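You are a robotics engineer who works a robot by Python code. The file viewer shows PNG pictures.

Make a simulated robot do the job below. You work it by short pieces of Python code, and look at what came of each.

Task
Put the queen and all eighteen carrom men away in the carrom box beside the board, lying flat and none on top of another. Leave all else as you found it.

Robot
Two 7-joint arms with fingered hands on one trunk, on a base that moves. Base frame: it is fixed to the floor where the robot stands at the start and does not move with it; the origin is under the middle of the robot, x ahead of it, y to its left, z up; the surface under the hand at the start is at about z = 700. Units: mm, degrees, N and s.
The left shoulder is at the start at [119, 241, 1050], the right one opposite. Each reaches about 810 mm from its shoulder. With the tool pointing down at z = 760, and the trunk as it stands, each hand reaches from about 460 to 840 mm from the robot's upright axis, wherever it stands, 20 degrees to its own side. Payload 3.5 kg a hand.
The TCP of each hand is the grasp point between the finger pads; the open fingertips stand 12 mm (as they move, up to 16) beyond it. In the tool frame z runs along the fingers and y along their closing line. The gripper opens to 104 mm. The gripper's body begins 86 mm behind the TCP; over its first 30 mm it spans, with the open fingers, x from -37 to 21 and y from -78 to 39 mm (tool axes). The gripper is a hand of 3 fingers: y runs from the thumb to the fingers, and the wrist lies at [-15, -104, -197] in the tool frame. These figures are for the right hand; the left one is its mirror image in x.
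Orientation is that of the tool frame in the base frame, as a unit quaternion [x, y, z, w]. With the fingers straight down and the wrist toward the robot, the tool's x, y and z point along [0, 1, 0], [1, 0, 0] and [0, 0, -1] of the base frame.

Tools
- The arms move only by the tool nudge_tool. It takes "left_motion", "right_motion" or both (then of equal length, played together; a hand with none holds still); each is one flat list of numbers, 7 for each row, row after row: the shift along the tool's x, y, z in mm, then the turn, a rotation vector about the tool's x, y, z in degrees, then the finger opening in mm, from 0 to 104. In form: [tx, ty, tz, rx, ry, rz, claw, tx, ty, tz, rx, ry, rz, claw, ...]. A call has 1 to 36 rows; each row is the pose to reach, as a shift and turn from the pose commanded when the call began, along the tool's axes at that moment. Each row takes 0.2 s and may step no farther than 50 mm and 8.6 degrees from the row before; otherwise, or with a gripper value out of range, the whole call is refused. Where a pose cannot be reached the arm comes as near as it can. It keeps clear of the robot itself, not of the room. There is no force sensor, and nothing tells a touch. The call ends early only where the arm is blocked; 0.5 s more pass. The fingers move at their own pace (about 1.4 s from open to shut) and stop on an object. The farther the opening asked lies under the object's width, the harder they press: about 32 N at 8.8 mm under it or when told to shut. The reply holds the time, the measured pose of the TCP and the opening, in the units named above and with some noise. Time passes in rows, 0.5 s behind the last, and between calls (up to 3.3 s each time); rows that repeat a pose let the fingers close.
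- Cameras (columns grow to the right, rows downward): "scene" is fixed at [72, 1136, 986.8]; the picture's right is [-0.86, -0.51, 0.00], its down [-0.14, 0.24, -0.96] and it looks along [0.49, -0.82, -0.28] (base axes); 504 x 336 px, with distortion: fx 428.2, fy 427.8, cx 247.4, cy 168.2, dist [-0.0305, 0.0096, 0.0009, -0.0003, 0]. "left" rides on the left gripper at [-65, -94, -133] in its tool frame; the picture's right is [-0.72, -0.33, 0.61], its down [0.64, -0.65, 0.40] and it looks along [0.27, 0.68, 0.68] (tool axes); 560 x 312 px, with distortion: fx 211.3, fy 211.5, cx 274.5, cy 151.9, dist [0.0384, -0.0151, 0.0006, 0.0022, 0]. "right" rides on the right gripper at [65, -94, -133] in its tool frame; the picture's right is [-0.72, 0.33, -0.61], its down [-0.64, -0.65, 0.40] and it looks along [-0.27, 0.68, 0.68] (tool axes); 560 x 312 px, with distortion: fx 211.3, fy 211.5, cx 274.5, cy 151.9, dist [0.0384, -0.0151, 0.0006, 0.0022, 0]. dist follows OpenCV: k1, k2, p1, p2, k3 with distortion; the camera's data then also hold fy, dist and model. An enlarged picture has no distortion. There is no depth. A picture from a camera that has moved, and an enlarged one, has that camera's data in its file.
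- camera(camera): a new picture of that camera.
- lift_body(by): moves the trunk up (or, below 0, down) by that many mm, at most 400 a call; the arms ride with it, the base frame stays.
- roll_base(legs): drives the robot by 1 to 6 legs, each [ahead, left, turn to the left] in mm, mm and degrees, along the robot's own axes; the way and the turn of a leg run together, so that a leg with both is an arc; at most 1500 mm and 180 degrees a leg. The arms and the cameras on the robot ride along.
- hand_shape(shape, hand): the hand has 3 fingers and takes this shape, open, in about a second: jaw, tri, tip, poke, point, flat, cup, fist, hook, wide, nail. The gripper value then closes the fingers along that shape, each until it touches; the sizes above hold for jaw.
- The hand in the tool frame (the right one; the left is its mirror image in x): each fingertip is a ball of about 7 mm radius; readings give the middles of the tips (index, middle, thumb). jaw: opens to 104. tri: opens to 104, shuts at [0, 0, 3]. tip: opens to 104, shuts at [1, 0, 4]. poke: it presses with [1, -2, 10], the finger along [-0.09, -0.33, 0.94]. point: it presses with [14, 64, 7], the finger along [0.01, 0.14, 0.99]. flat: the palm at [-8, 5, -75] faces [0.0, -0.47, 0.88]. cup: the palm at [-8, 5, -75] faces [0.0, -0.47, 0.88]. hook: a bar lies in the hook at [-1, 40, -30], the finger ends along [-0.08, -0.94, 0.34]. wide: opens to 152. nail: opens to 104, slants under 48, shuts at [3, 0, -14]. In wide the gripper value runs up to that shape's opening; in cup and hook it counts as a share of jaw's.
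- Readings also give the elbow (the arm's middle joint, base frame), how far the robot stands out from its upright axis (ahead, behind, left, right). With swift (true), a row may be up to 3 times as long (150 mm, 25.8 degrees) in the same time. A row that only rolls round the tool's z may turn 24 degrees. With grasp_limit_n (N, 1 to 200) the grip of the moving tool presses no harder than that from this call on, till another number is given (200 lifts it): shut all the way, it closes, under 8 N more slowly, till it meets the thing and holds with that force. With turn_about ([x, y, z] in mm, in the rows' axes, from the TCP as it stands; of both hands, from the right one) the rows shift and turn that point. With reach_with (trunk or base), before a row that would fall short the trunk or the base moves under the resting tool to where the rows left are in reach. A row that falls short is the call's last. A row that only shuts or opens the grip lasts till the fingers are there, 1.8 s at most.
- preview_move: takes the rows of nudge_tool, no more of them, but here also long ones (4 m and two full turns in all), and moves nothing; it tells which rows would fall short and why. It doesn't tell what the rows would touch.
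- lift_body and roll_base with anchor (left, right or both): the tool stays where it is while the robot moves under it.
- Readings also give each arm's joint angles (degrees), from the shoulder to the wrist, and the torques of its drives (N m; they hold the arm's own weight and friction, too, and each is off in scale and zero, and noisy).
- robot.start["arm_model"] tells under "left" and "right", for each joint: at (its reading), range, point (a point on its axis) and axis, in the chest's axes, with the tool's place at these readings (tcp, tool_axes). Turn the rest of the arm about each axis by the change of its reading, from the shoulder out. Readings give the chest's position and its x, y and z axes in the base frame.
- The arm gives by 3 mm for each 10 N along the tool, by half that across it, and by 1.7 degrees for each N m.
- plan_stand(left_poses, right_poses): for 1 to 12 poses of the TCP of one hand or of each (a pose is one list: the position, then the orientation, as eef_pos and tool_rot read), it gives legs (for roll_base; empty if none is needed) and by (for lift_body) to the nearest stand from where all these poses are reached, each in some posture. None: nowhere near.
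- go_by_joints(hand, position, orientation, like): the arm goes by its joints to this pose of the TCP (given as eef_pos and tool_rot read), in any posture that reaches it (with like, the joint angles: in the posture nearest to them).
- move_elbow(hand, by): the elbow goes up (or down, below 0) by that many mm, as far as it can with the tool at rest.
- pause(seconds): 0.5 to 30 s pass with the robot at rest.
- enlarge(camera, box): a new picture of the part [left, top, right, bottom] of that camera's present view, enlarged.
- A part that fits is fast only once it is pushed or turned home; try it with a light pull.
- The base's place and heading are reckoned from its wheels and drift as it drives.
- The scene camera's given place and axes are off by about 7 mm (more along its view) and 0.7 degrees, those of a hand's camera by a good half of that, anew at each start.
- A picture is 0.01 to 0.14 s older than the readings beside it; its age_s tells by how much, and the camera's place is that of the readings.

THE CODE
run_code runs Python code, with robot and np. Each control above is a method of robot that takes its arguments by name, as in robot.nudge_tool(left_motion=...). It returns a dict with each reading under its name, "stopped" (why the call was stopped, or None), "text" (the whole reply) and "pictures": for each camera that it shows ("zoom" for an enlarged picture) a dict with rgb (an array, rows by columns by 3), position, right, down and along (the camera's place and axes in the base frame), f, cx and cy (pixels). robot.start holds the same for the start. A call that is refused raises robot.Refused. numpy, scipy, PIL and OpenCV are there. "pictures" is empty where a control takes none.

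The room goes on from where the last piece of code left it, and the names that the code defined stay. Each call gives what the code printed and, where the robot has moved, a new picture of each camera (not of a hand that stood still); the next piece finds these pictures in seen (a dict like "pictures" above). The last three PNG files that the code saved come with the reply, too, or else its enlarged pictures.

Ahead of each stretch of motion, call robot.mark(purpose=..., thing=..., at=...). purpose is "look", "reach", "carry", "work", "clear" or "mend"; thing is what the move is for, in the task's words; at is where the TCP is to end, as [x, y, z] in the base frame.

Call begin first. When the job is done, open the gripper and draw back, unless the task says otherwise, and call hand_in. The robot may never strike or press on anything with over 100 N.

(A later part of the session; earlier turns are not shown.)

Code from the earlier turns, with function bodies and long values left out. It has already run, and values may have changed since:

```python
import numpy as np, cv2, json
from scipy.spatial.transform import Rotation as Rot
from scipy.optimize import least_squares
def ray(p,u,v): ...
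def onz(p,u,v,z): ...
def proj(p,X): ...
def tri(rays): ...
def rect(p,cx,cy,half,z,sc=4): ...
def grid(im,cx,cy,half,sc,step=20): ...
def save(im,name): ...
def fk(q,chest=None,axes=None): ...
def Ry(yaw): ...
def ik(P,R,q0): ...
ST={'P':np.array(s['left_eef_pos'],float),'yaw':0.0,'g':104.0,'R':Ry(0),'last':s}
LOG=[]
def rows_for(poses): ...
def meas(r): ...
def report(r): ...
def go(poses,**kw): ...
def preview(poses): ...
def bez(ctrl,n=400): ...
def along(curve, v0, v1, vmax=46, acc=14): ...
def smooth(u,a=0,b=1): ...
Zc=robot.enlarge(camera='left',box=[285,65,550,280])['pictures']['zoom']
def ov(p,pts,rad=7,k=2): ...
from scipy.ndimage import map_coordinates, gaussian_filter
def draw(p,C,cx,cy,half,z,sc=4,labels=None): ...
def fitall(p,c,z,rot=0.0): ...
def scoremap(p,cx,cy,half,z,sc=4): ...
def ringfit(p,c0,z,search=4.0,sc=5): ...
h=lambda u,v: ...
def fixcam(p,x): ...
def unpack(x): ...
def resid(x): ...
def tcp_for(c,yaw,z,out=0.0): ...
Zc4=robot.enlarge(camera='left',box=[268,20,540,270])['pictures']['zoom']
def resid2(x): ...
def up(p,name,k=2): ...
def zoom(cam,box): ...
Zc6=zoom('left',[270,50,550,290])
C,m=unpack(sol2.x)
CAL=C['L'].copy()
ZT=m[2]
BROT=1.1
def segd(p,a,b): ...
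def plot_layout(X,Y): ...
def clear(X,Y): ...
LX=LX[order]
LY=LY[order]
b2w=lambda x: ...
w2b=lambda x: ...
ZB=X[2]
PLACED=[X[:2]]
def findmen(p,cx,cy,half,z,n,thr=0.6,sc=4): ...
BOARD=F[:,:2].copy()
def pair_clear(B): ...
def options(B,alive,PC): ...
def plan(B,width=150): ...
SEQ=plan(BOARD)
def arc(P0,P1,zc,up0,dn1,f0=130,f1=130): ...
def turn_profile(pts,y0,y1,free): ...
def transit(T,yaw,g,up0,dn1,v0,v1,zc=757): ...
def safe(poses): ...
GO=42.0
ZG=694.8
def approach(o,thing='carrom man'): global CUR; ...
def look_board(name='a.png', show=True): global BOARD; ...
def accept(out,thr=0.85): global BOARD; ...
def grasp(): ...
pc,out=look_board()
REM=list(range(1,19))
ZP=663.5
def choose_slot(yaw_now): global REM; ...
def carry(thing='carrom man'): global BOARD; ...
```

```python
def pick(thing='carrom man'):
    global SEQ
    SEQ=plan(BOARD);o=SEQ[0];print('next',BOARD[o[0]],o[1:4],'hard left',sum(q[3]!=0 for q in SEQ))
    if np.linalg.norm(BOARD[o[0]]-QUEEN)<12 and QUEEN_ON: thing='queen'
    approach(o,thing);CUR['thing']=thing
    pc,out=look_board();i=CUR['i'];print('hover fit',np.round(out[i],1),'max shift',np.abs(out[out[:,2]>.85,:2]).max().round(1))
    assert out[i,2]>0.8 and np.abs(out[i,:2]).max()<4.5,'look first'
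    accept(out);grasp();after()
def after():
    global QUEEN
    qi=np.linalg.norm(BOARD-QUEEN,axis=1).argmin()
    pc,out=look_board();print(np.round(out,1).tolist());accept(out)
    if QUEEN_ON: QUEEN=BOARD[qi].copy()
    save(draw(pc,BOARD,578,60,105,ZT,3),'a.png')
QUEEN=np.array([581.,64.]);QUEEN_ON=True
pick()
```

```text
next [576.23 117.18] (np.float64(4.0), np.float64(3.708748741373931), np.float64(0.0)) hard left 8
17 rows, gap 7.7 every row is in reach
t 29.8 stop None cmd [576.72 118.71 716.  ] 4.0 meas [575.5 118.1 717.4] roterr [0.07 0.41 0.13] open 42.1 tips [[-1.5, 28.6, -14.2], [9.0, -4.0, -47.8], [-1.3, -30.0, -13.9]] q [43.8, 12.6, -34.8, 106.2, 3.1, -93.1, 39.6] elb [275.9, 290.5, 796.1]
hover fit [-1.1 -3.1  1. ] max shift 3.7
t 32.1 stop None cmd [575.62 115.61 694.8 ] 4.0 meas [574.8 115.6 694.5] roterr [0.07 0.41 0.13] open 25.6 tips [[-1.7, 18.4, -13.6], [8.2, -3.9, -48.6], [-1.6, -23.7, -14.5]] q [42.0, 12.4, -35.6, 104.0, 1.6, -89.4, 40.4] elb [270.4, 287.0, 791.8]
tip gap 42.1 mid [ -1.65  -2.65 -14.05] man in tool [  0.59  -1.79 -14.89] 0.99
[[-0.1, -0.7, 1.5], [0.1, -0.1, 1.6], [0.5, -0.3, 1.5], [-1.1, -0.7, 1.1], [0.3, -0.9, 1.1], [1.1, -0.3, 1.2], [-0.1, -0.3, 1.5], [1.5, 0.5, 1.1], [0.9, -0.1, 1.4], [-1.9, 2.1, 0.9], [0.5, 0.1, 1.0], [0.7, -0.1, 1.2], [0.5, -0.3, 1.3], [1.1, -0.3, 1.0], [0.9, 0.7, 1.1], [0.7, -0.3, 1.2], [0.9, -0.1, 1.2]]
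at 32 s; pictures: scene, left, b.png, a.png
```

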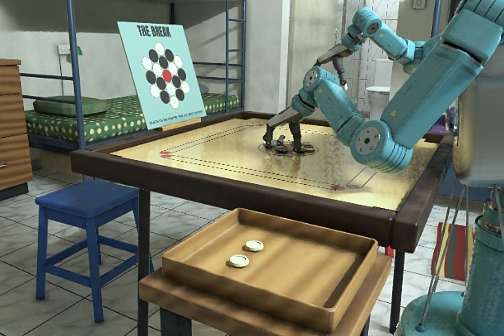

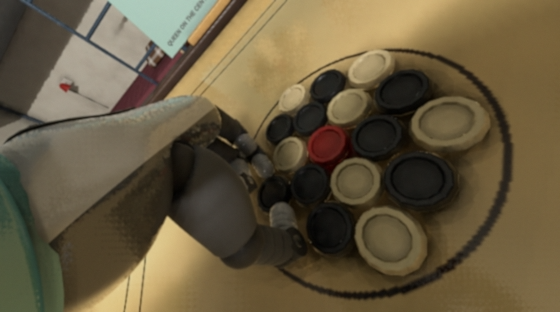

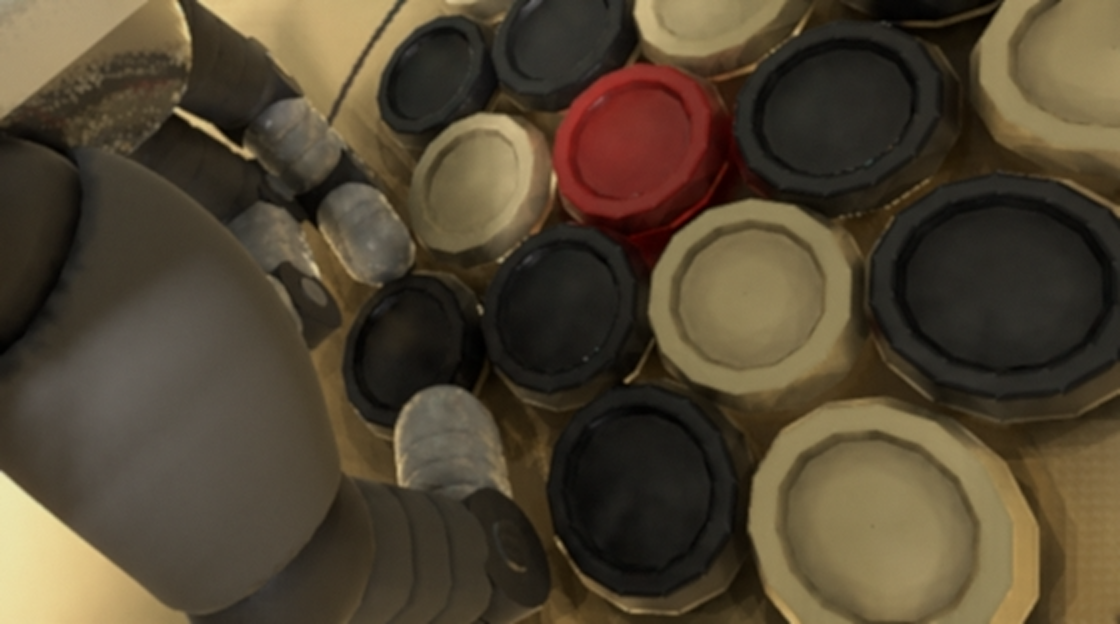

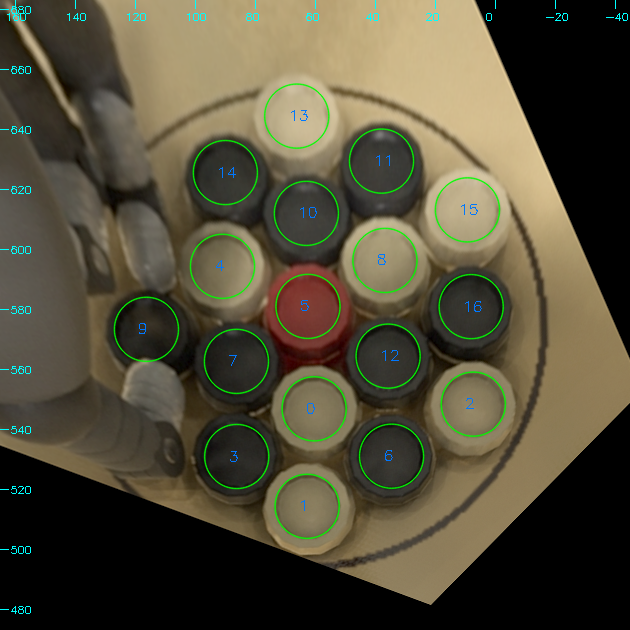

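```python
def repose(p,r,Pc,Rc,w):
    P,R=meas(r);dR=Rot.from_rotvec(w*Rot.from_matrix(Rc@R.T).as_rotvec()).as_matrix();q=dict(p)
    q['position']=P+w*(Pc-P)+dR@(p['position']-P)
    for k in ('right','down','along'): q[k]=dR@p[k]
    return q
def circfit(p,z=701.4,c=(579.3,65)):
    pts=[];g=p['rgb'].astype(float).mean(2);H_,W_=g.shape;rr=np.arange(77,90,.2)
    for t in np.linspace(0,2*np.pi,120,endpoint=False):
        X=np.c_[c[0]+rr*np.cos(t),c[1]+rr*np.sin(t),np.full(len(rr),z)];uv=proj(p,X)
        if uv.min()<1 or uv[:,0].max()>W_-2 or uv[:,1].max()>H_-2: continue
        v=gaussian_filter(map_coordinates(g,uv.T[::-1],order=1),2);k=v.argmin()
        if 10<k<len(rr)-11 and min(v[k-10],v[k+10])>1.3*v[k]: pts.append(X[k,:2])
    pts=np.array(pts);f=least_squares(lambda x:np.linalg.norm(pts-x[:2],axis=1)-x[2],[*c,82],loss='cauchy',f_scale=.3)
    return f.x,len(pts)
cur=zoom('left',[230,30,540,312])
for p,r,Pc,yw in ((Zc,LOG[0],[615,130.8,752],-30),(Zc4,LOG[1],[617.2,134.29,697.5],-28),(Zc6,LOG[3],[610.64,124.07,729],-28),(cur,ST['last'],ST['P'],ST['yaw'])):
    print([circfit(repose(fixcam(p,CAL),r,np.array(Pc),Ry(yw),w))[0] for w in (0,.5,1)])
r=carry()
```

```text
[array([578.76,  64.99,  84.37]), array([577.82,  64.81,  84.2 ]), array([576.89,  64.62,  84.01])]
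[array([580.32,  65.64,  84.71]), array([580.01,  65.79,  84.56]), array([579.65,  65.9 ,  84.47])]
[array([579.9 ,  65.49,  84.81]), array([579.91,  65.79,  84.55]), array([579.94,  66.08,  84.27])]
[array([579.33,  64.56,  84.97]), array([579.99,  64.65,  85.26]), array([580.65,  64.76,  85.54])]
slot 5 [354.43 611.07] 3.5 margin 5.9 free [1, 3, 4, 5, 7, 14]
19 rows, gap 30.3 every row is in reach [703, 721, 741, 752, 757, 757, 757, 757, 757, 757, 757, 757, 753, 739, 713, 687, 670, 664, 664]
t 37.1 stop None cmd [355.91 612.82 663.5 ] 3.511366977262254 meas [355.9 612.  664. ] roterr [ 0.08  0.08 -0.11] open 41.7 tips [[-1.7, 28.1, -13.5], [9.4, -4.4, -48.5], [-0.3, -28.9, -14.5]] q [-13.7, 40.1, 47.6, 92.0, 67.7, -63.9, -33.2] elb [29.4, 453.2, 852.4]
placed [353.53 613.77] off [-0.9  2.7] 1.12 n 3
at 37 s; pictures: scene, left, b.png
```

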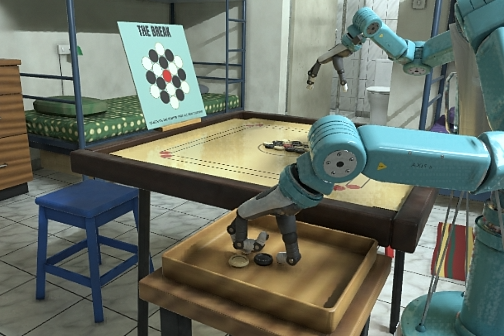

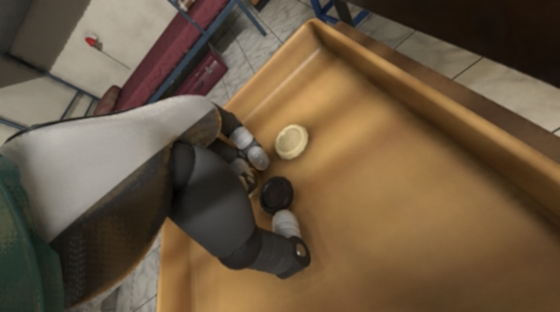

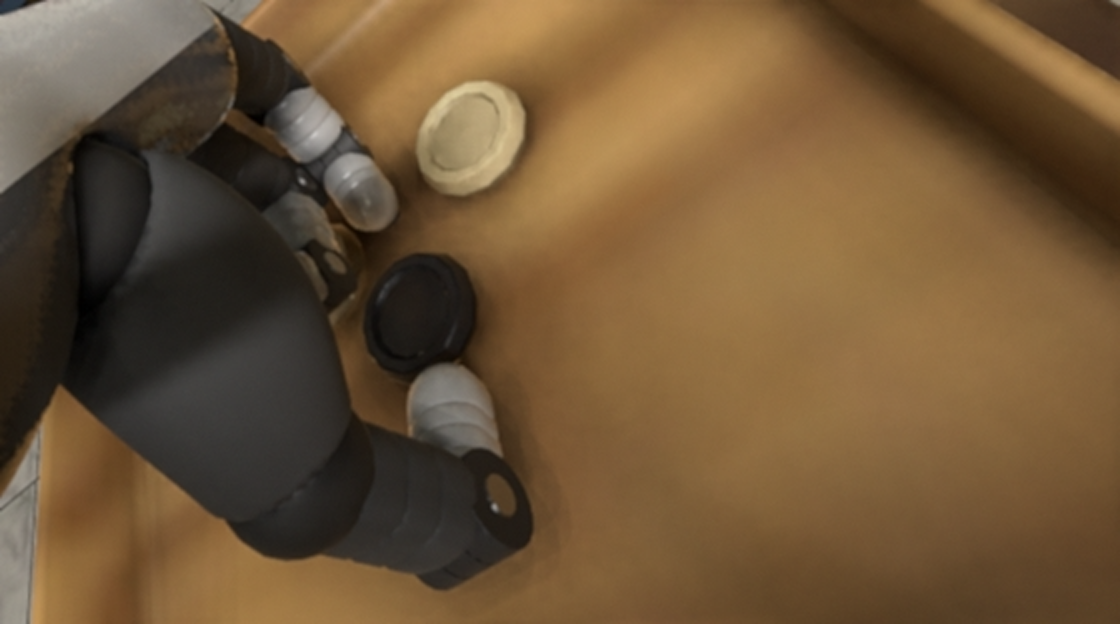

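```python
def closefit(c,z,search=6):
    full=fixcam(robot.camera(camera='left')['pictures']['left'],CAL);u,v=proj(full,[*c[:2],z])[0]
    d=np.linalg.norm(np.r_[c[:2],z]-full['position']);w=211*30/d
    box=[int(max(0,u-1.5*w)),int(max(0,v-w)),int(min(560,u+1.5*w)),int(min(312,v+w))]
    return ringfit(fixcam(zoom('left',box),CAL),c,z,search,sc=6)
def pick(thing='carrom man',o=None):
    global SEQ
    SEQ=plan(BOARD)
    if o is None: o=SEQ[0]
    print('next',BOARD[o[0]],[float(round(x,1)) for x in o[1:4]],'hard left',sum(q[3]!=0 for q in SEQ))
    if np.linalg.norm(BOARD[o[0]]-QUEEN)<12 and QUEEN_ON: thing='queen'
    approach(o,thing);CUR['thing']=thing
    pc,out=look_board();i=CUR['i'];cc,sc_=closefit(BOARD[i],ZT)
    ok=out[:,2]>.85;print('hover fit',np.round(out[i],1),'close',cc-BOARD[i],round(sc_,2),'view shift',np.median(out[ok,:2],0) if ok.any() else None)
    assert sc_>0.8 and np.abs(cc-BOARD[i]).max()<4.5,'look first'
    old=BOARD[i].copy();out[:,:2]*=0.6;accept(out);BOARD[i]=old+0.65*(cc-old)
    grasp();after()
pick()
```

```text
next [625.47  89.88] [-26.0, -7.9, 1.0] hard left 8
18 rows, gap 30.3 every row is in reach
t 41.1 stop None cmd [631.06  99.95 716.  ] -26.0 meas [628.4 100.5 716. ] roterr [-0.12  0.19  0.27] open 41.8 tips [[-1.7, 28.1, -13.5], [9.4, -4.0, -47.0], [-0.3, -28.9, -14.5]] q [54.1, 16.0, -35.7, 89.5, 28.4, -75.2, 10.7] elb [318.6, 306.7, 834.3]
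hover fit [0.1 0.7 1.1] close [-0.58  1.08] 1.23 view shift [0.  1.1]
t 44.2 stop None cmd [626.29  91.66 694.8 ] -26.0 meas [625.5  90.7 695. ] roterr [-0.12  0.19  0.27] open 25.4 tips [[-2.0, 18.9, -13.6], [8.0, -3.6, -52.6], [-2.1, -21.9, -15.4]] q [52.3, 14.9, -36.8, 88.0, 26.5, -72.5, 11.1] elb [312.6, 302.2, 826.8]
tip gap 40.8 mid [ -2.05  -1.5  -14.5 ] man in tool [ -1.56  -1.63 -14.4 ] 0.99
[[-1.1, -0.1, 1.6], [-0.5, -0.3, 1.5], [-2.1, -2.9, 1.4], [-1.5, 1.1, 1.1], [-2.7, -7.5, 1.0], [-5.3, -5.9, 1.3], [-0.7, -0.1, 1.4], [-1.9, -0.1, 1.3], [-1.3, -2.5, 1.3], [-2.5, -2.1, 1.2], [-4.1, -6.5, 1.2], [-3.7, -5.3, 1.3], [-2.5, -7.5, 1.0], [-1.3, -0.7, 1.0], [-2.7, -3.5, 1.1], [-2.7, 2.3, 1.1]]
at 44 s; pictures: scene, left, b.png, a.png
```

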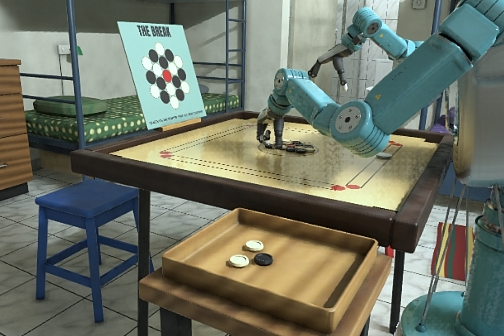

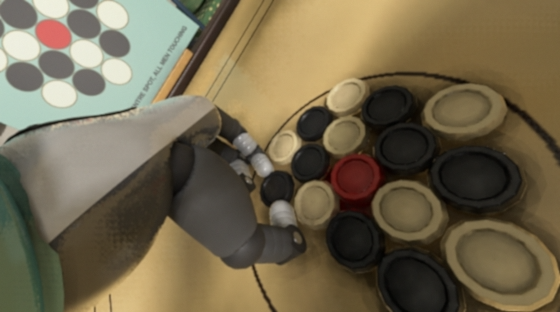

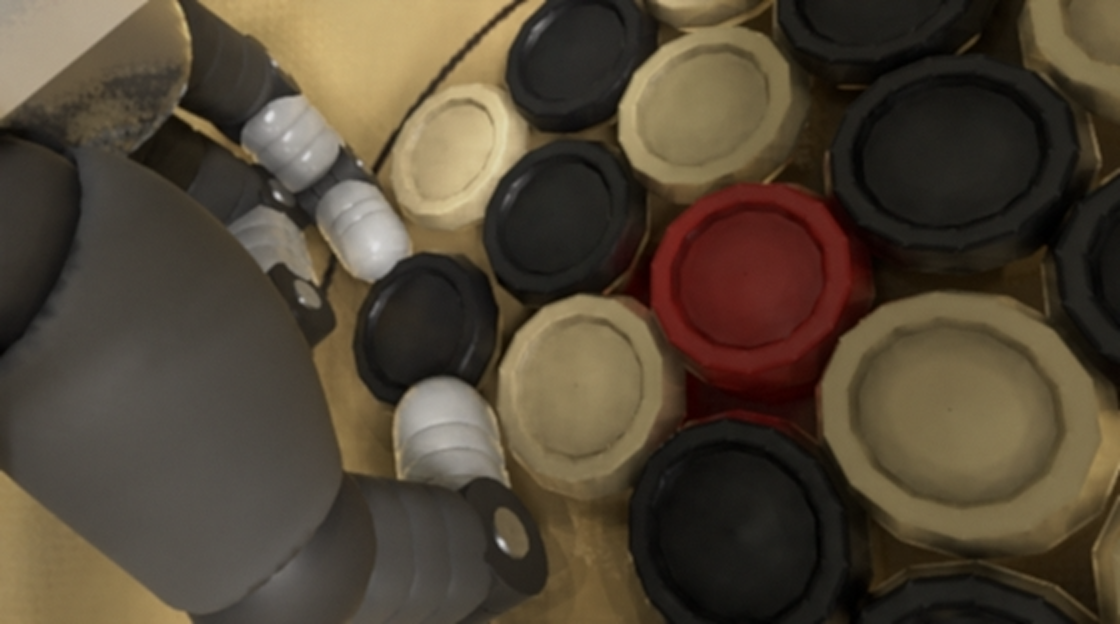

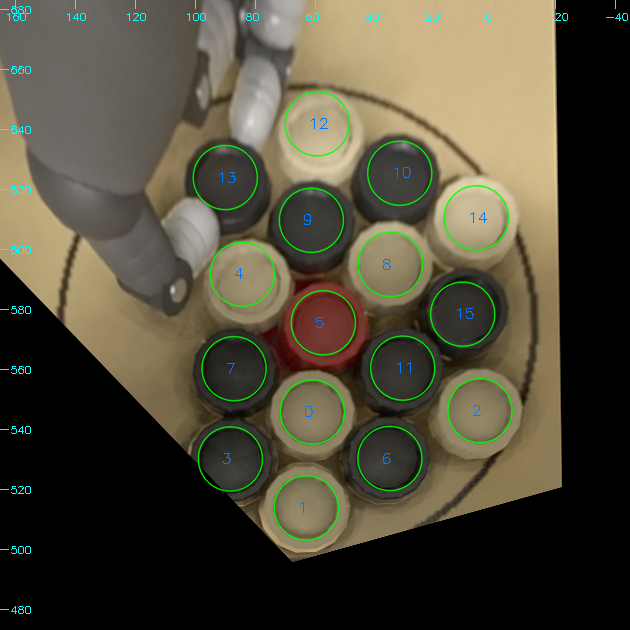

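```python
def look_board(search=8):
    full=fixcam(robot.camera(camera='left')['pictures']['left'],CAL);uv=proj(full,np.c_[BOARD,np.full(len(BOARD),ZT)])
    box=[max(0,uv[:,0].min()-45),max(0,uv[:,1].min()-35),min(560,uv[:,0].max()+55),min(312,uv[:,1].max()+45)]
    pc=fixcam(zoom('left',[int(b) for b in box]),CAL);out=[]
    for k,c in enumerate(BOARD):
        cc,sc_=ringfit(pc,c,ZT,search);out.append((*(cc-c),sc_))
    return pc,np.array(out)
def after():
    global QUEEN
    qi=np.linalg.norm(BOARD-QUEEN,axis=1).argmin()
    pc,out=look_board(12);print(np.round(out,1).tolist());accept(out)
    if QUEEN_ON: QUEEN=BOARD[qi].copy()
    save(draw(pc,BOARD,575,55,105,ZT,3),'a.png')
after()
r=carry();up(zoom('scene',[160,200,380,330]),'c.png')
assert np.linalg.norm(PLACED[-1]-meas(r)[0][:2])<12
pick()
```

```text
[[-0.1, -0.1, 1.6], [-0.1, -0.1, 1.5], [-0.1, -0.1, 1.4], [-0.1, 0.1, 1.0], [-2.9, -2.3, 1.2], [-0.5, -0.7, 1.4], [-0.1, -0.1, 1.4], [-0.3, 0.3, 1.3], [0.1, 0.1, 1.3], [-0.3, 0.1, 1.1], [-0.1, 0.1, 1.2], [-0.1, 0.1, 1.3], [-2.3, -0.9, 1.1], [0.1, 0.1, 1.1], [-0.1, 0.1, 1.1], [-0.1, 0.3, 1.1]]
slot 9 [316.06 597.41] -18.6 margin 5.8 free [1, 3, 4, 7, 9, 14]
20 rows, gap 37.3 every row is in reach [703, 721, 741, 752, 757, 757, 757, 757, 757, 757, 757, 757, 757, 753, 739, 713, 687, 670, 664, 664]
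t 49.4 stop None cmd [317.56 599.07 663.5 ] -18.566106831393107 meas [316.  597.8 662.5] roterr [ 0.03  0.16 -0.24] open 41.5 tips [[-0.1, 28.4, -14.2], [9.0, -4.6, -47.8], [-1.4, -29.5, -14.1]] q [-18.7, 41.9, 50.9, 87.5, 83.7, -72.3, -60.7] elb [14.7, 457.5, 866.6]
placed [314.56 596.31] off [-1.5 -1.1] 1.25 n 4
next [639.41  58.34] [-62.0, 4.7, 0.0] hard left 8
19 rows, gap 37.2 every row is in reach
t 53.7 stop None cmd [641.02  58.51 716.  ] -62.00000000000001 meas [641.5  59.  716.5] roterr [ 0.06 -0.22  0.13] open 41.4 tips [[-0.1, 28.4, -14.2], [8.5, -4.1, -47.0], [-1.4, -29.5, -14.1]] q [65.8, 12.8, -40.8, 68.7, 57.1, -70.6, -31.4] elb [360.0, 291.6, 871.7]
hover fit [-0.3 -0.9  1.1] close [-0.75 -0.75] 1.13 view shift [-0.1 -0.7]
t 56.3 stop None cmd [640.53  58.02 694.8 ] -62.0 meas [641.   57.  695.4] roterr [ 0.06 -0.22  0.13] open 24.1 tips [[-2.2, 19.2, -12.8], [8.4, -3.5, -50.7], [-3.1, -21.8, -14.9]] q [64.3, 12.1, -41.1, 66.6, 56.7, -68.0, -33.2] elb [354.8, 285.1, 866.5]
tip gap 41.1 mid [ -2.65  -1.3  -13.85] man in tool [  0.53  -1.53 -14.01] 0.96
[[0.3, -0.1, 1.6], [0.5, 0.1, 1.3], [0.3, -0.3, 1.3], [0.1, -0.5, 1.5], [0.7, 0.1, 1.5], [0.5, -0.3, 1.4], [0.5, -0.3, 1.2], [0.5, -0.1, 1.5], [0.7, -0.3, 1.4], [1.3, -1.1, 1.1], [0.9, -0.3, 1.1], [0.5, -0.3, 1.2], [1.9, 0.5, 1.0], [0.9, -0.7, 1.2], [0.9, -0.3, 1.1]]
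at 56 s; pictures: scene, left, c.png, b.png, a.png
```

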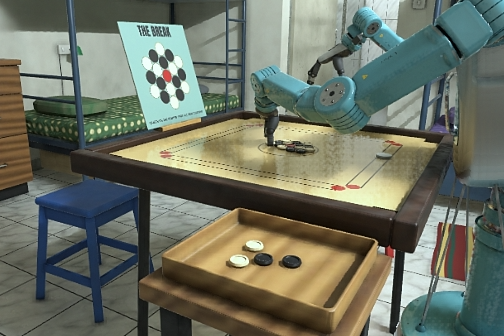

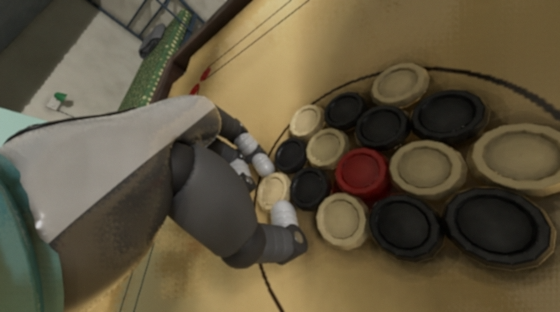

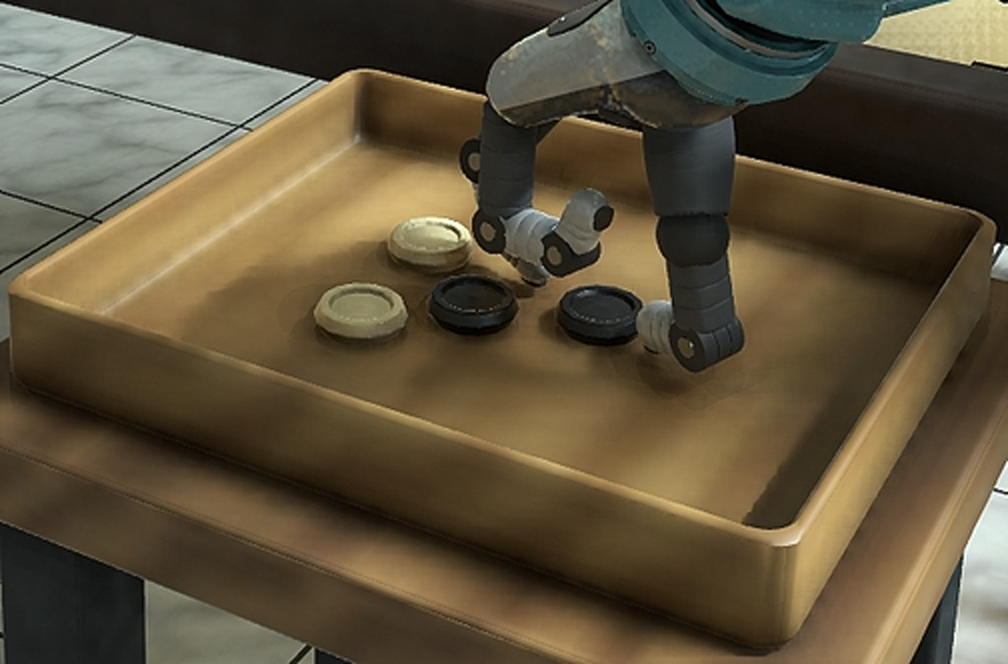

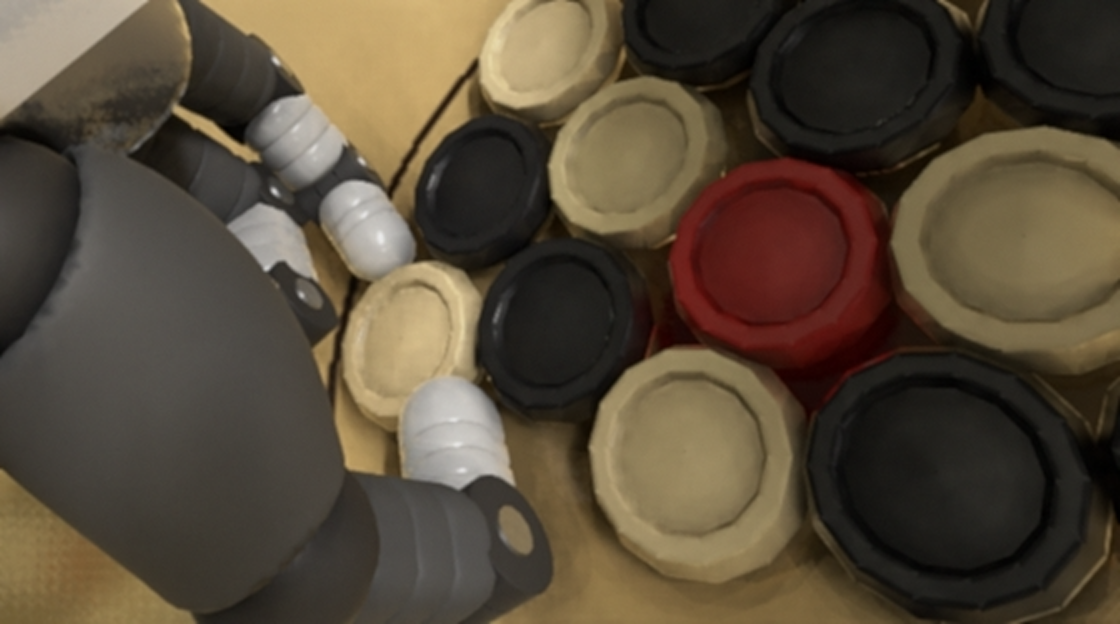

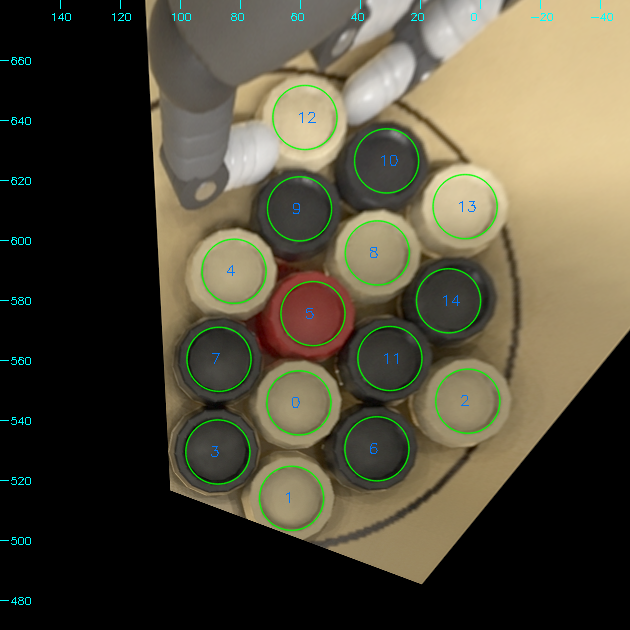

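```python
P,R=meas(ST['last']);cc,sc_=closefit(BOARD[CUR['i']],ZT);print(R.T@(np.r_[cc,ZT]-P),sc_)
z=zoom('left',[240,150,330,230]);ft=np.array(ST['last']['left_fingertips'])
save(ov(fixcam(z,CAL),[P+R@ft[0],P+R@ft[2]]),'b.png');print(robot.camera(camera='left')['text'])
up(zoom('scene',[255,132,297,160]),'a.png')
```

```text
[  0.14  -1.75 -14.01] 0.9893746376037598
taken
at 56 s; pictures: b.png, a.png
```

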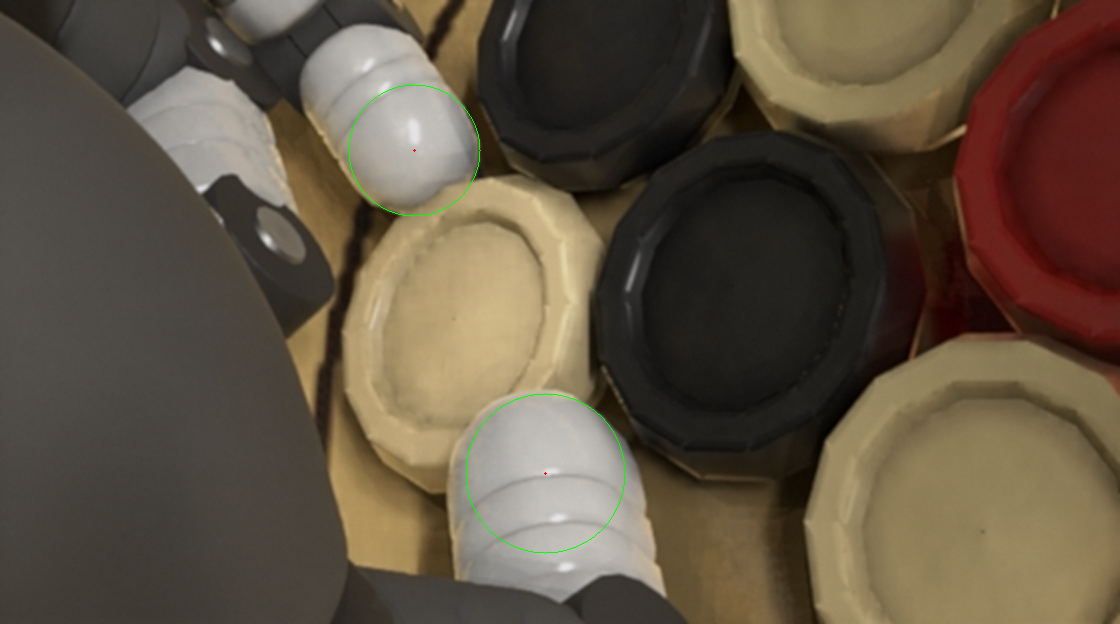

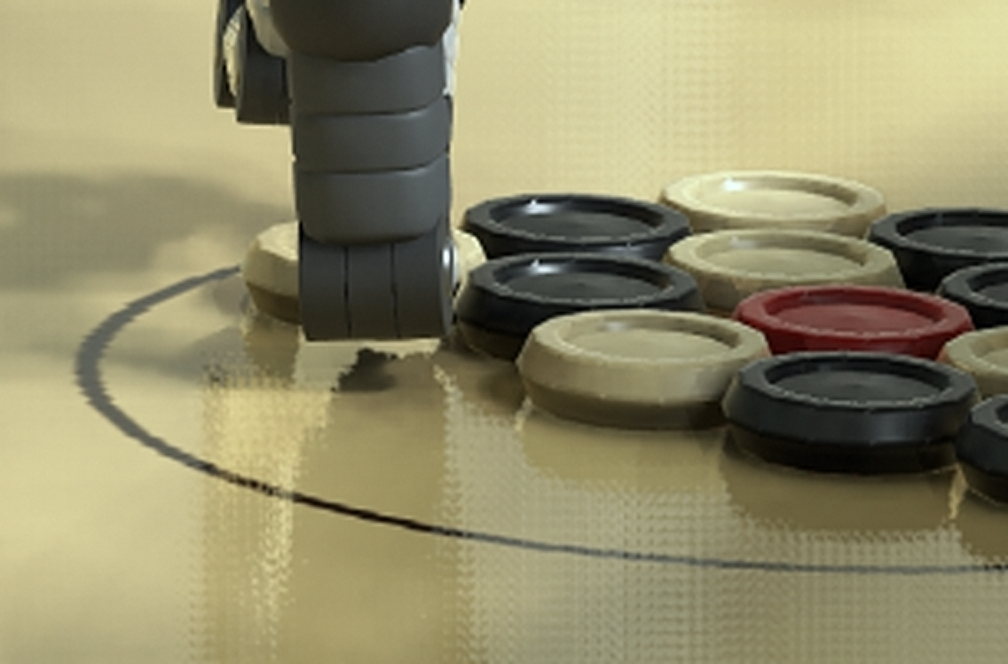

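```python
OFF=np.array([-2.3,-1.0,0])
def cycle():
    global QUEEN_ON
    th=CUR.get('thing','carrom man')
    r=carry(th);up(zoom('scene',[160,200,380,330]),'c.png')
    if th=='queen': QUEEN_ON=False
    P,R=meas(r);cc,sc_=closefit(PLACED[-1],ZB,5);print('check',cc,round(sc_,2))
    assert sc_>0.75 and np.linalg.norm(cc-P[:2])<12,'look first'
    PLACED[-1]=cc
    if len(BOARD): pick()
cycle()
```

```text
slot 13 [278.47 583.1 ] -24.9 margin 5.8 free [1, 3, 4, 7, 12, 13, 14]
21 rows, gap 14.7 every row is in reach [703, 721, 741, 752, 757, 757, 757, 757, 757, 757, 757, 757, 757, 757, 753, 739, 713, 687, 670, 664, 664]
t 61.7 stop None cmd [280.3  585.17 663.5 ] -24.899999999996325 meas [280.5 586.3 663.6] roterr [-0.12  0.19  0.15] open 42.9 tips [[-1.8, 28.5, -13.4], [8.7, -2.1, -48.0], [-1.1, -28.9, -14.8]] q [-24.7, 39.6, 54.1, 89.8, 88.2, -74.9, -68.0] elb [-10.1, 449.8, 876.4]
placed [282.77 587.2 ] off [4.3 4.1] 1.19 n 5
check [282.52 587.28] 1.22
next [546.25   4.05] [-26.0, -0.4, -1.0] hard left 8
20 rows, gap 14.7 every row is in reach
t 66.0 stop None cmd [543.78  -3.31 716.  ] -26.0 meas [544.   -2.6 717.2] roterr [ 0.06 -0.1  -0.09] open 42.9 tips [[-1.8, 28.5, -13.4], [9.2, -3.0, -47.1], [-1.1, -28.9, -14.8]] q [50.4, 9.1, -48.6, 102.5, 15.9, -84.1, 28.1] elb [303.8, 268.4, 811.5]
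hover fit [-0.9  0.7  0.8] close [-1.25  0.58] 0.85 view shift [-0.5  0.5]
t 69.0 stop None cmd [547.35   6.05 694.8 ] -26.0 meas [547.5   6.  696.2] roterr [ 0.06 -0.1  -0.09] open 25.1 tips [[-2.1, 19.3, -13.9], [9.3, -2.7, -50.5], [-2.3, -21.4, -14.9]] q [48.4, 10.7, -48.6, 100.9, 15.5, -80.1, 27.3] elb [296.0, 274.4, 808.9]
tip gap 40.7 mid [ -2.2   -1.05 -14.4 ] man in tool [ -0.73  -0.55 -13.21] 0.99
[[9.5, -3.1, 0.3], [0.9, 1.3, 1.0], [1.3, 1.1, 1.0], [1.7, 2.3, 0.6], [1.7, 2.9, 0.6], [-6.5, 6.5, 0.2], [0.1, 4.7, 0.4], [2.1, 2.7, 1.2], [-8.7, -8.1, 0.2], [-3.5, 11.3, 0.1], [4.7, -4.7, 0.1], [0.9, 3.3, 0.3], [7.9, 0.7, 0.3], [-5.3, -10.7, 0.4]]
at 69 s; pictures: scene, left, c.png, b.png, a.png
```

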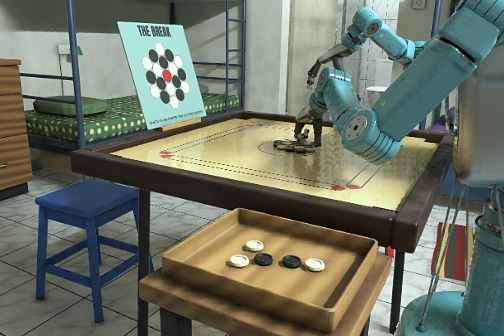

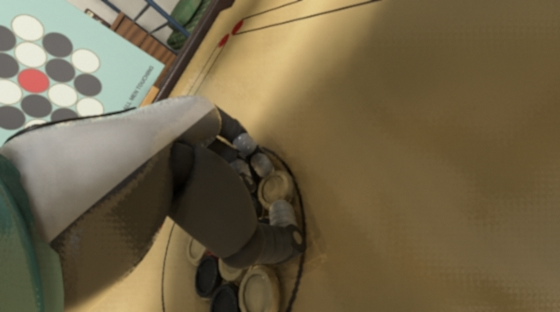

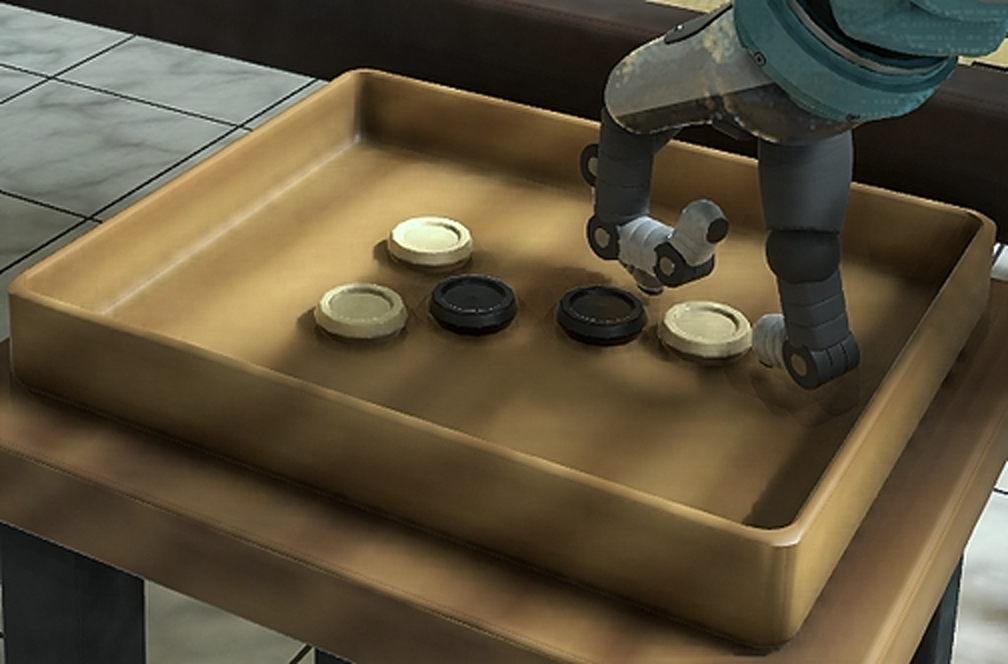

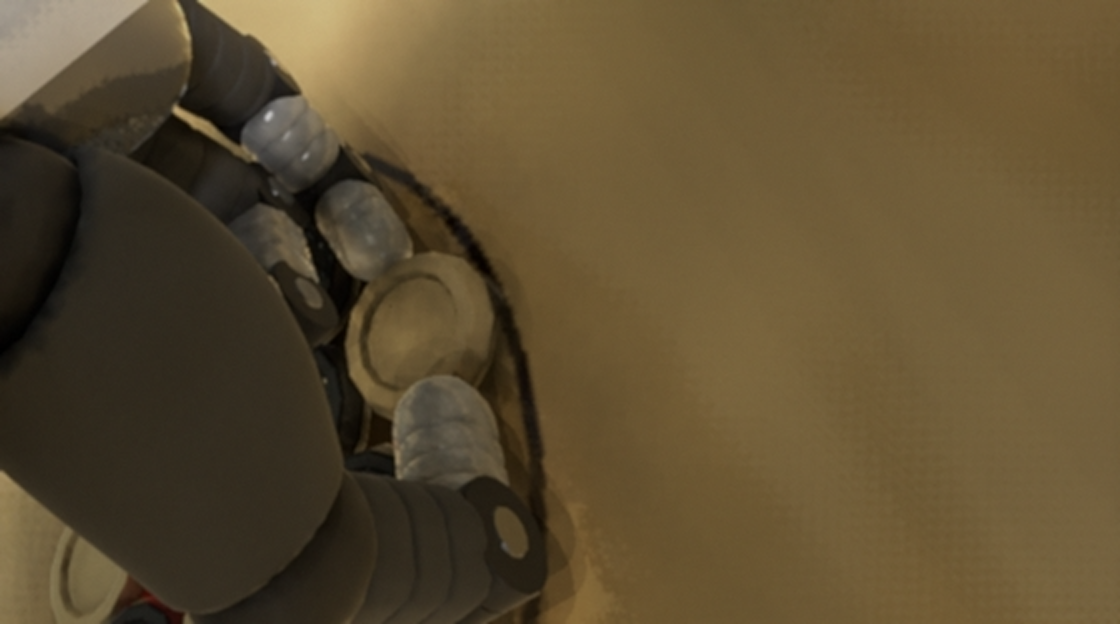

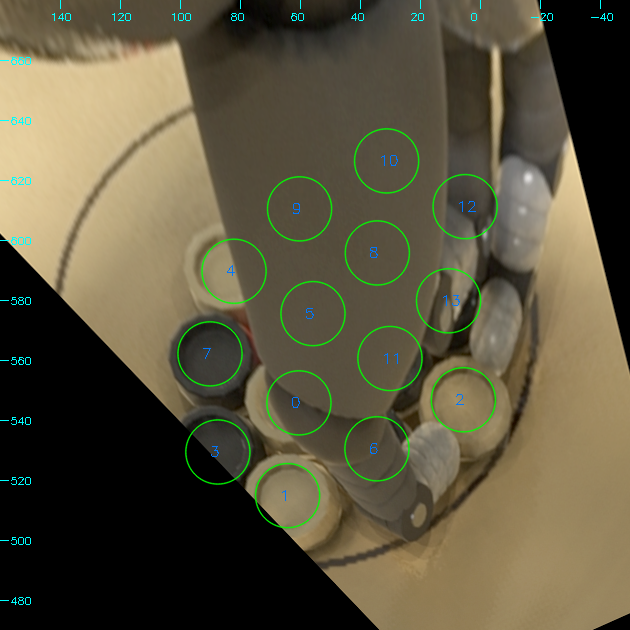

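```python
for k,d in {0:(1,3),3:(1.7,2.3),4:(1.7,2.9),5:(1.5,2.5),6:(1,3),11:(1,2.5),8:(.5,1),9:(.5,1),13:(.5,1)}.items(): BOARD[k]+=d
def carry(thing='carrom man'):
    global BOARD
    k=choose_slot(ST['yaw']);yaw=float(LY[k]+BROT);c=b2w(LX[k])
    ft=np.array(ST['last']['left_fingertips']);mid=(ft[0]+ft[2])/2
    T=np.r_[c,ZP]-Ry(yaw)@np.array([(mid[0]+CUR['rel'][0])/2,0.6*mid[1],0])
    poses=transit(T,yaw,0,14,16,2.5,1.0)+[(T,yaw,GO)]
    gap=safe(poses);pv=robot.preview_move(left_motion=rows_for(poses));print(len(poses),'rows, gap',round(gap,1),pv['text'].split('\n')[0])
    assert gap>3 and 'every row is in reach' in pv['text'],pv['text']
    robot.mark(purpose='carry',thing=thing,at=[float(x) for x in T])
    r=go(poses);REM.remove(k);BOARD=np.delete(BOARD,CUR['i'],0)
    z=zoom('left',[200,100,440,290]);pc=fixcam(z,CAL);cc,sc_=ringfit(pc,c,ZB,10);PLACED.append(cc)
    print('placed',cc,'off',cc-c,round(sc_,2),'n',len(PLACED));up(z,'b.png');return r
r=carry();up(zoom('scene',[160,200,380,330]),'c.png')
pr=fixcam(zoom('right',[0,15,130,165]),C['R'])
for k,c in enumerate(BOARD):
    cc,sc_=ringfit(pr,c,ZT,5);print(k,c,cc-c,round(sc_,2))
save(draw(pr,BOARD,575,55,105,ZT,3),'a.png')
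print([(o[0],o[1],round(o[2],1),o[3]) for o in plan(BOARD)])
```

```text
slot 4 [349.07 672.17] -9.2 margin 5.1 free [1, 3, 4, 6, 7, 12, 14]
22 rows, gap 25.6 every row is in reach
t 74.5 stop None cmd [349.93 673.52 663.5 ] -9.17007730872001 meas [349.1 674.7 663.7] roterr [ 0.    0.   -0.07] open 40.9 tips [[-2.1, 28.3, -13.7], [8.8, -4.4, -47.9], [-1.2, -28.9, -15.3]] q [-11.1, 54.5, 42.2, 65.8, 89.8, -64.9, -61.4] elb [63.7, 499.4, 898.7]
placed [348.37 675.07] off [-0.7  2.9] 1.1 n 6
0 [546.7   63.33] [-0.5 -1.1] 0.73
1 [514.78  64.1 ] [ 4.7 -1.7] 0.0
2 [531.02  89.67] [-3.7 -1.9] 0.0
3 [591.26  84.87] [-1.3 -2.1] 1.19
4 [576.96  58.17] [-1.3 -1.3] 1.38
5 [531.38  37.34] [-2.1 -3.1] 0.84
6 [562.03  90.  ] [ 0.3 -4.9] 0.46
7 [596.18  35.22] [1.1 1.5] 1.36
8 [610.88  61.13] [1.3 1.5] 1.16
9 [626.34  31.12] [0.7 0.7] 1.14
10 [561.5   32.51] [-0.7 -1.1] 1.11
11 [611.12   4.96] [0.7 0.7] 1.35
12 [580.21  11.46] [ 1.1 -1.5] 1.16
[(2, np.float64(28.0), np.float64(-6.4), np.float64(1.0)), (6, np.float64(16.0), np.float64(-8.3), np.float64(1.0)), (3, np.float64(-2.0), np.float64(2.3), np.float64(1.0)), (8, np.float64(-28.0), np.float64(-2.2), np.float64(1.0)), (9, np.float64(-62.0), np.float64(4.2), np.float64(0.0)), (1, np.float64(32.0), np.float64(-3.1), np.float64(1.0)), (5, np.float64(-62.0), np.float64(3.7), np.float64(0.0)), (0, np.float64(32.0), np.float64(-0.3), np.float64(1.0)), (4, np.float64(4.0), np.float64(3.7), np.float64(0.0)), (11, np.float64(32.0), np.float64(1.2), np.float64(-1.0)), (7, np.float64(-46.0), np.float64(6.1), np.float64(0.0)), (10, np.float64(16.0), np.float64(6.1), np.float64(0.0)), (12, 0.0, 30, 0)]
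at 75 s; pictures: scene, left, b.png, c.png, a.png
```

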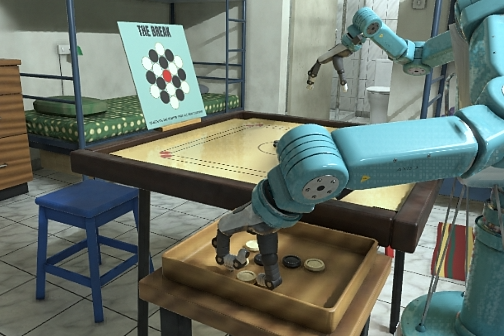

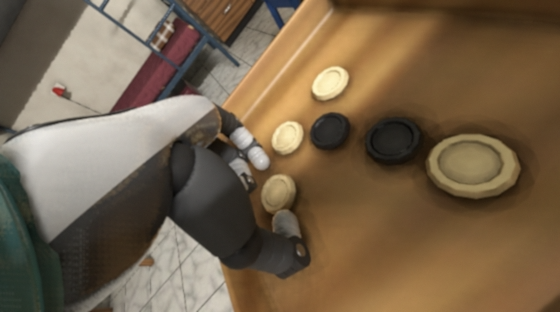

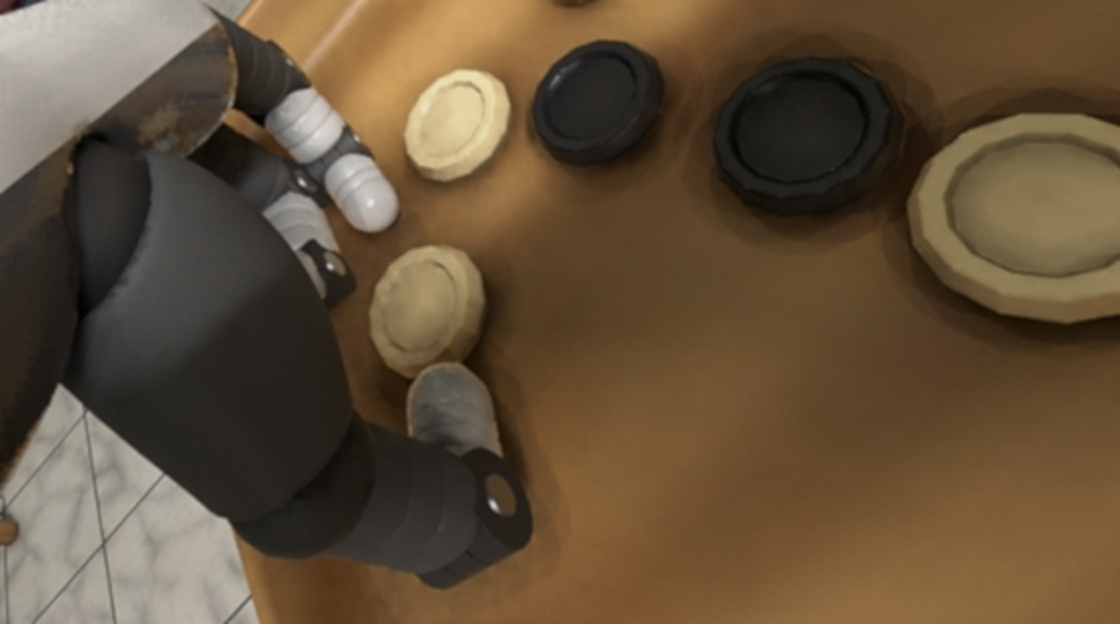

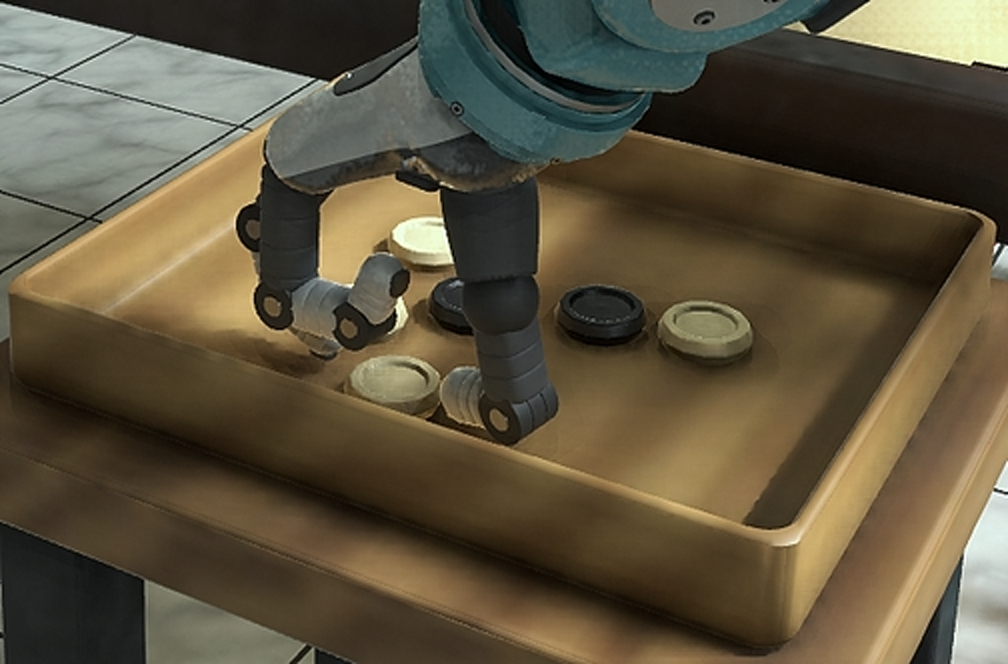

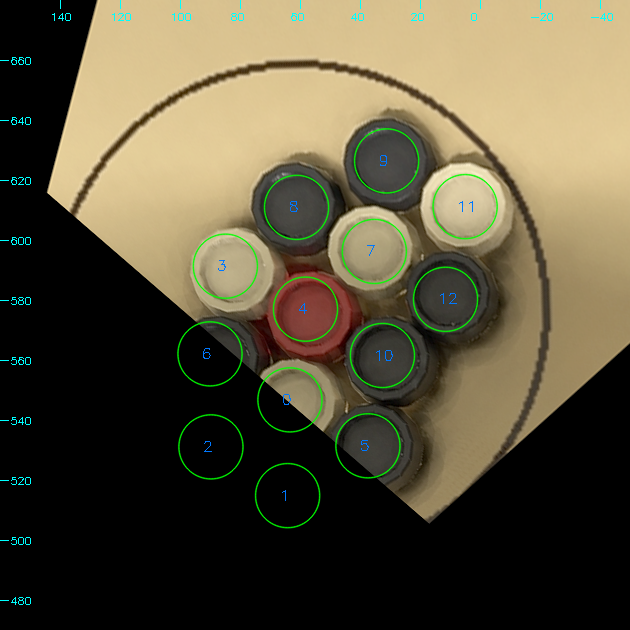

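```python
for k,d in {0:(-.8,-2),1:(-.7,-1),2:(-1.5,-2),3:(-1.6,-2.5),4:(-1.5,-1.8),5:(-1.5,-3),6:(-1.7,-2.3),10:(-1,-1.6)}.items(): BOARD[k]+=d
pick()
```

```text
next [529.88  34.34] [-38.0, -7.8, -1.0] hard left 7
20 rows, gap 25.6 every row is in reach
t 78.9 stop None cmd [525.93  27.65 716.  ] -38.0 meas [526.4  26.1 716.5] roterr [0.1  0.05 0.21] open 41.3 tips [[-2.1, 28.3, -13.7], [8.6, -3.7, -46.7], [-1.2, -28.9, -15.3]] q [50.3, 18.2, -48.5, 108.5, 28.3, -79.8, 18.9] elb [299.9, 314.7, 817.9]
hover fit [3.3 1.7 0.7] close [-0.92  1.58] 0.82 view shift None
t 81.9 stop None cmd [531.49  36.56 694.8 ] -38.0 meas [531.6  35.7 693.8] roterr [0.   0.   0.21] open 24.1 tips [[-2.2, 18.6, -13.1], [8.6, -4.2, -51.7], [-1.6, -21.5, -15.2]] q [48.5, 19.9, -48.3, 106.0, 28.4, -75.3, 16.9] elb [288.1, 322.6, 815.8]
tip gap 40.2 mid [ -1.9   -1.45 -14.15] man in tool [  0.85  -0.67 -15.61] 1.0
[[-4.5, 5.3, 0.3], [-7.3, 3.7, 0.5], [2.3, 11.1, 0.6], [2.3, 7.7, 0.2], [-8.7, -7.5, 0.2], [2.5, 1.7, 1.0], [2.1, 1.3, 0.3], [8.9, 0.3, 0.1], [4.1, 7.1, 0.0], [3.7, -0.9, 0.2], [-3.7, -10.9, 0.5], [0.7, -9.7, 0.3], [-0.9, -5.1, 0.4]]
at 82 s; pictures: scene, left, b.png, a.png
```

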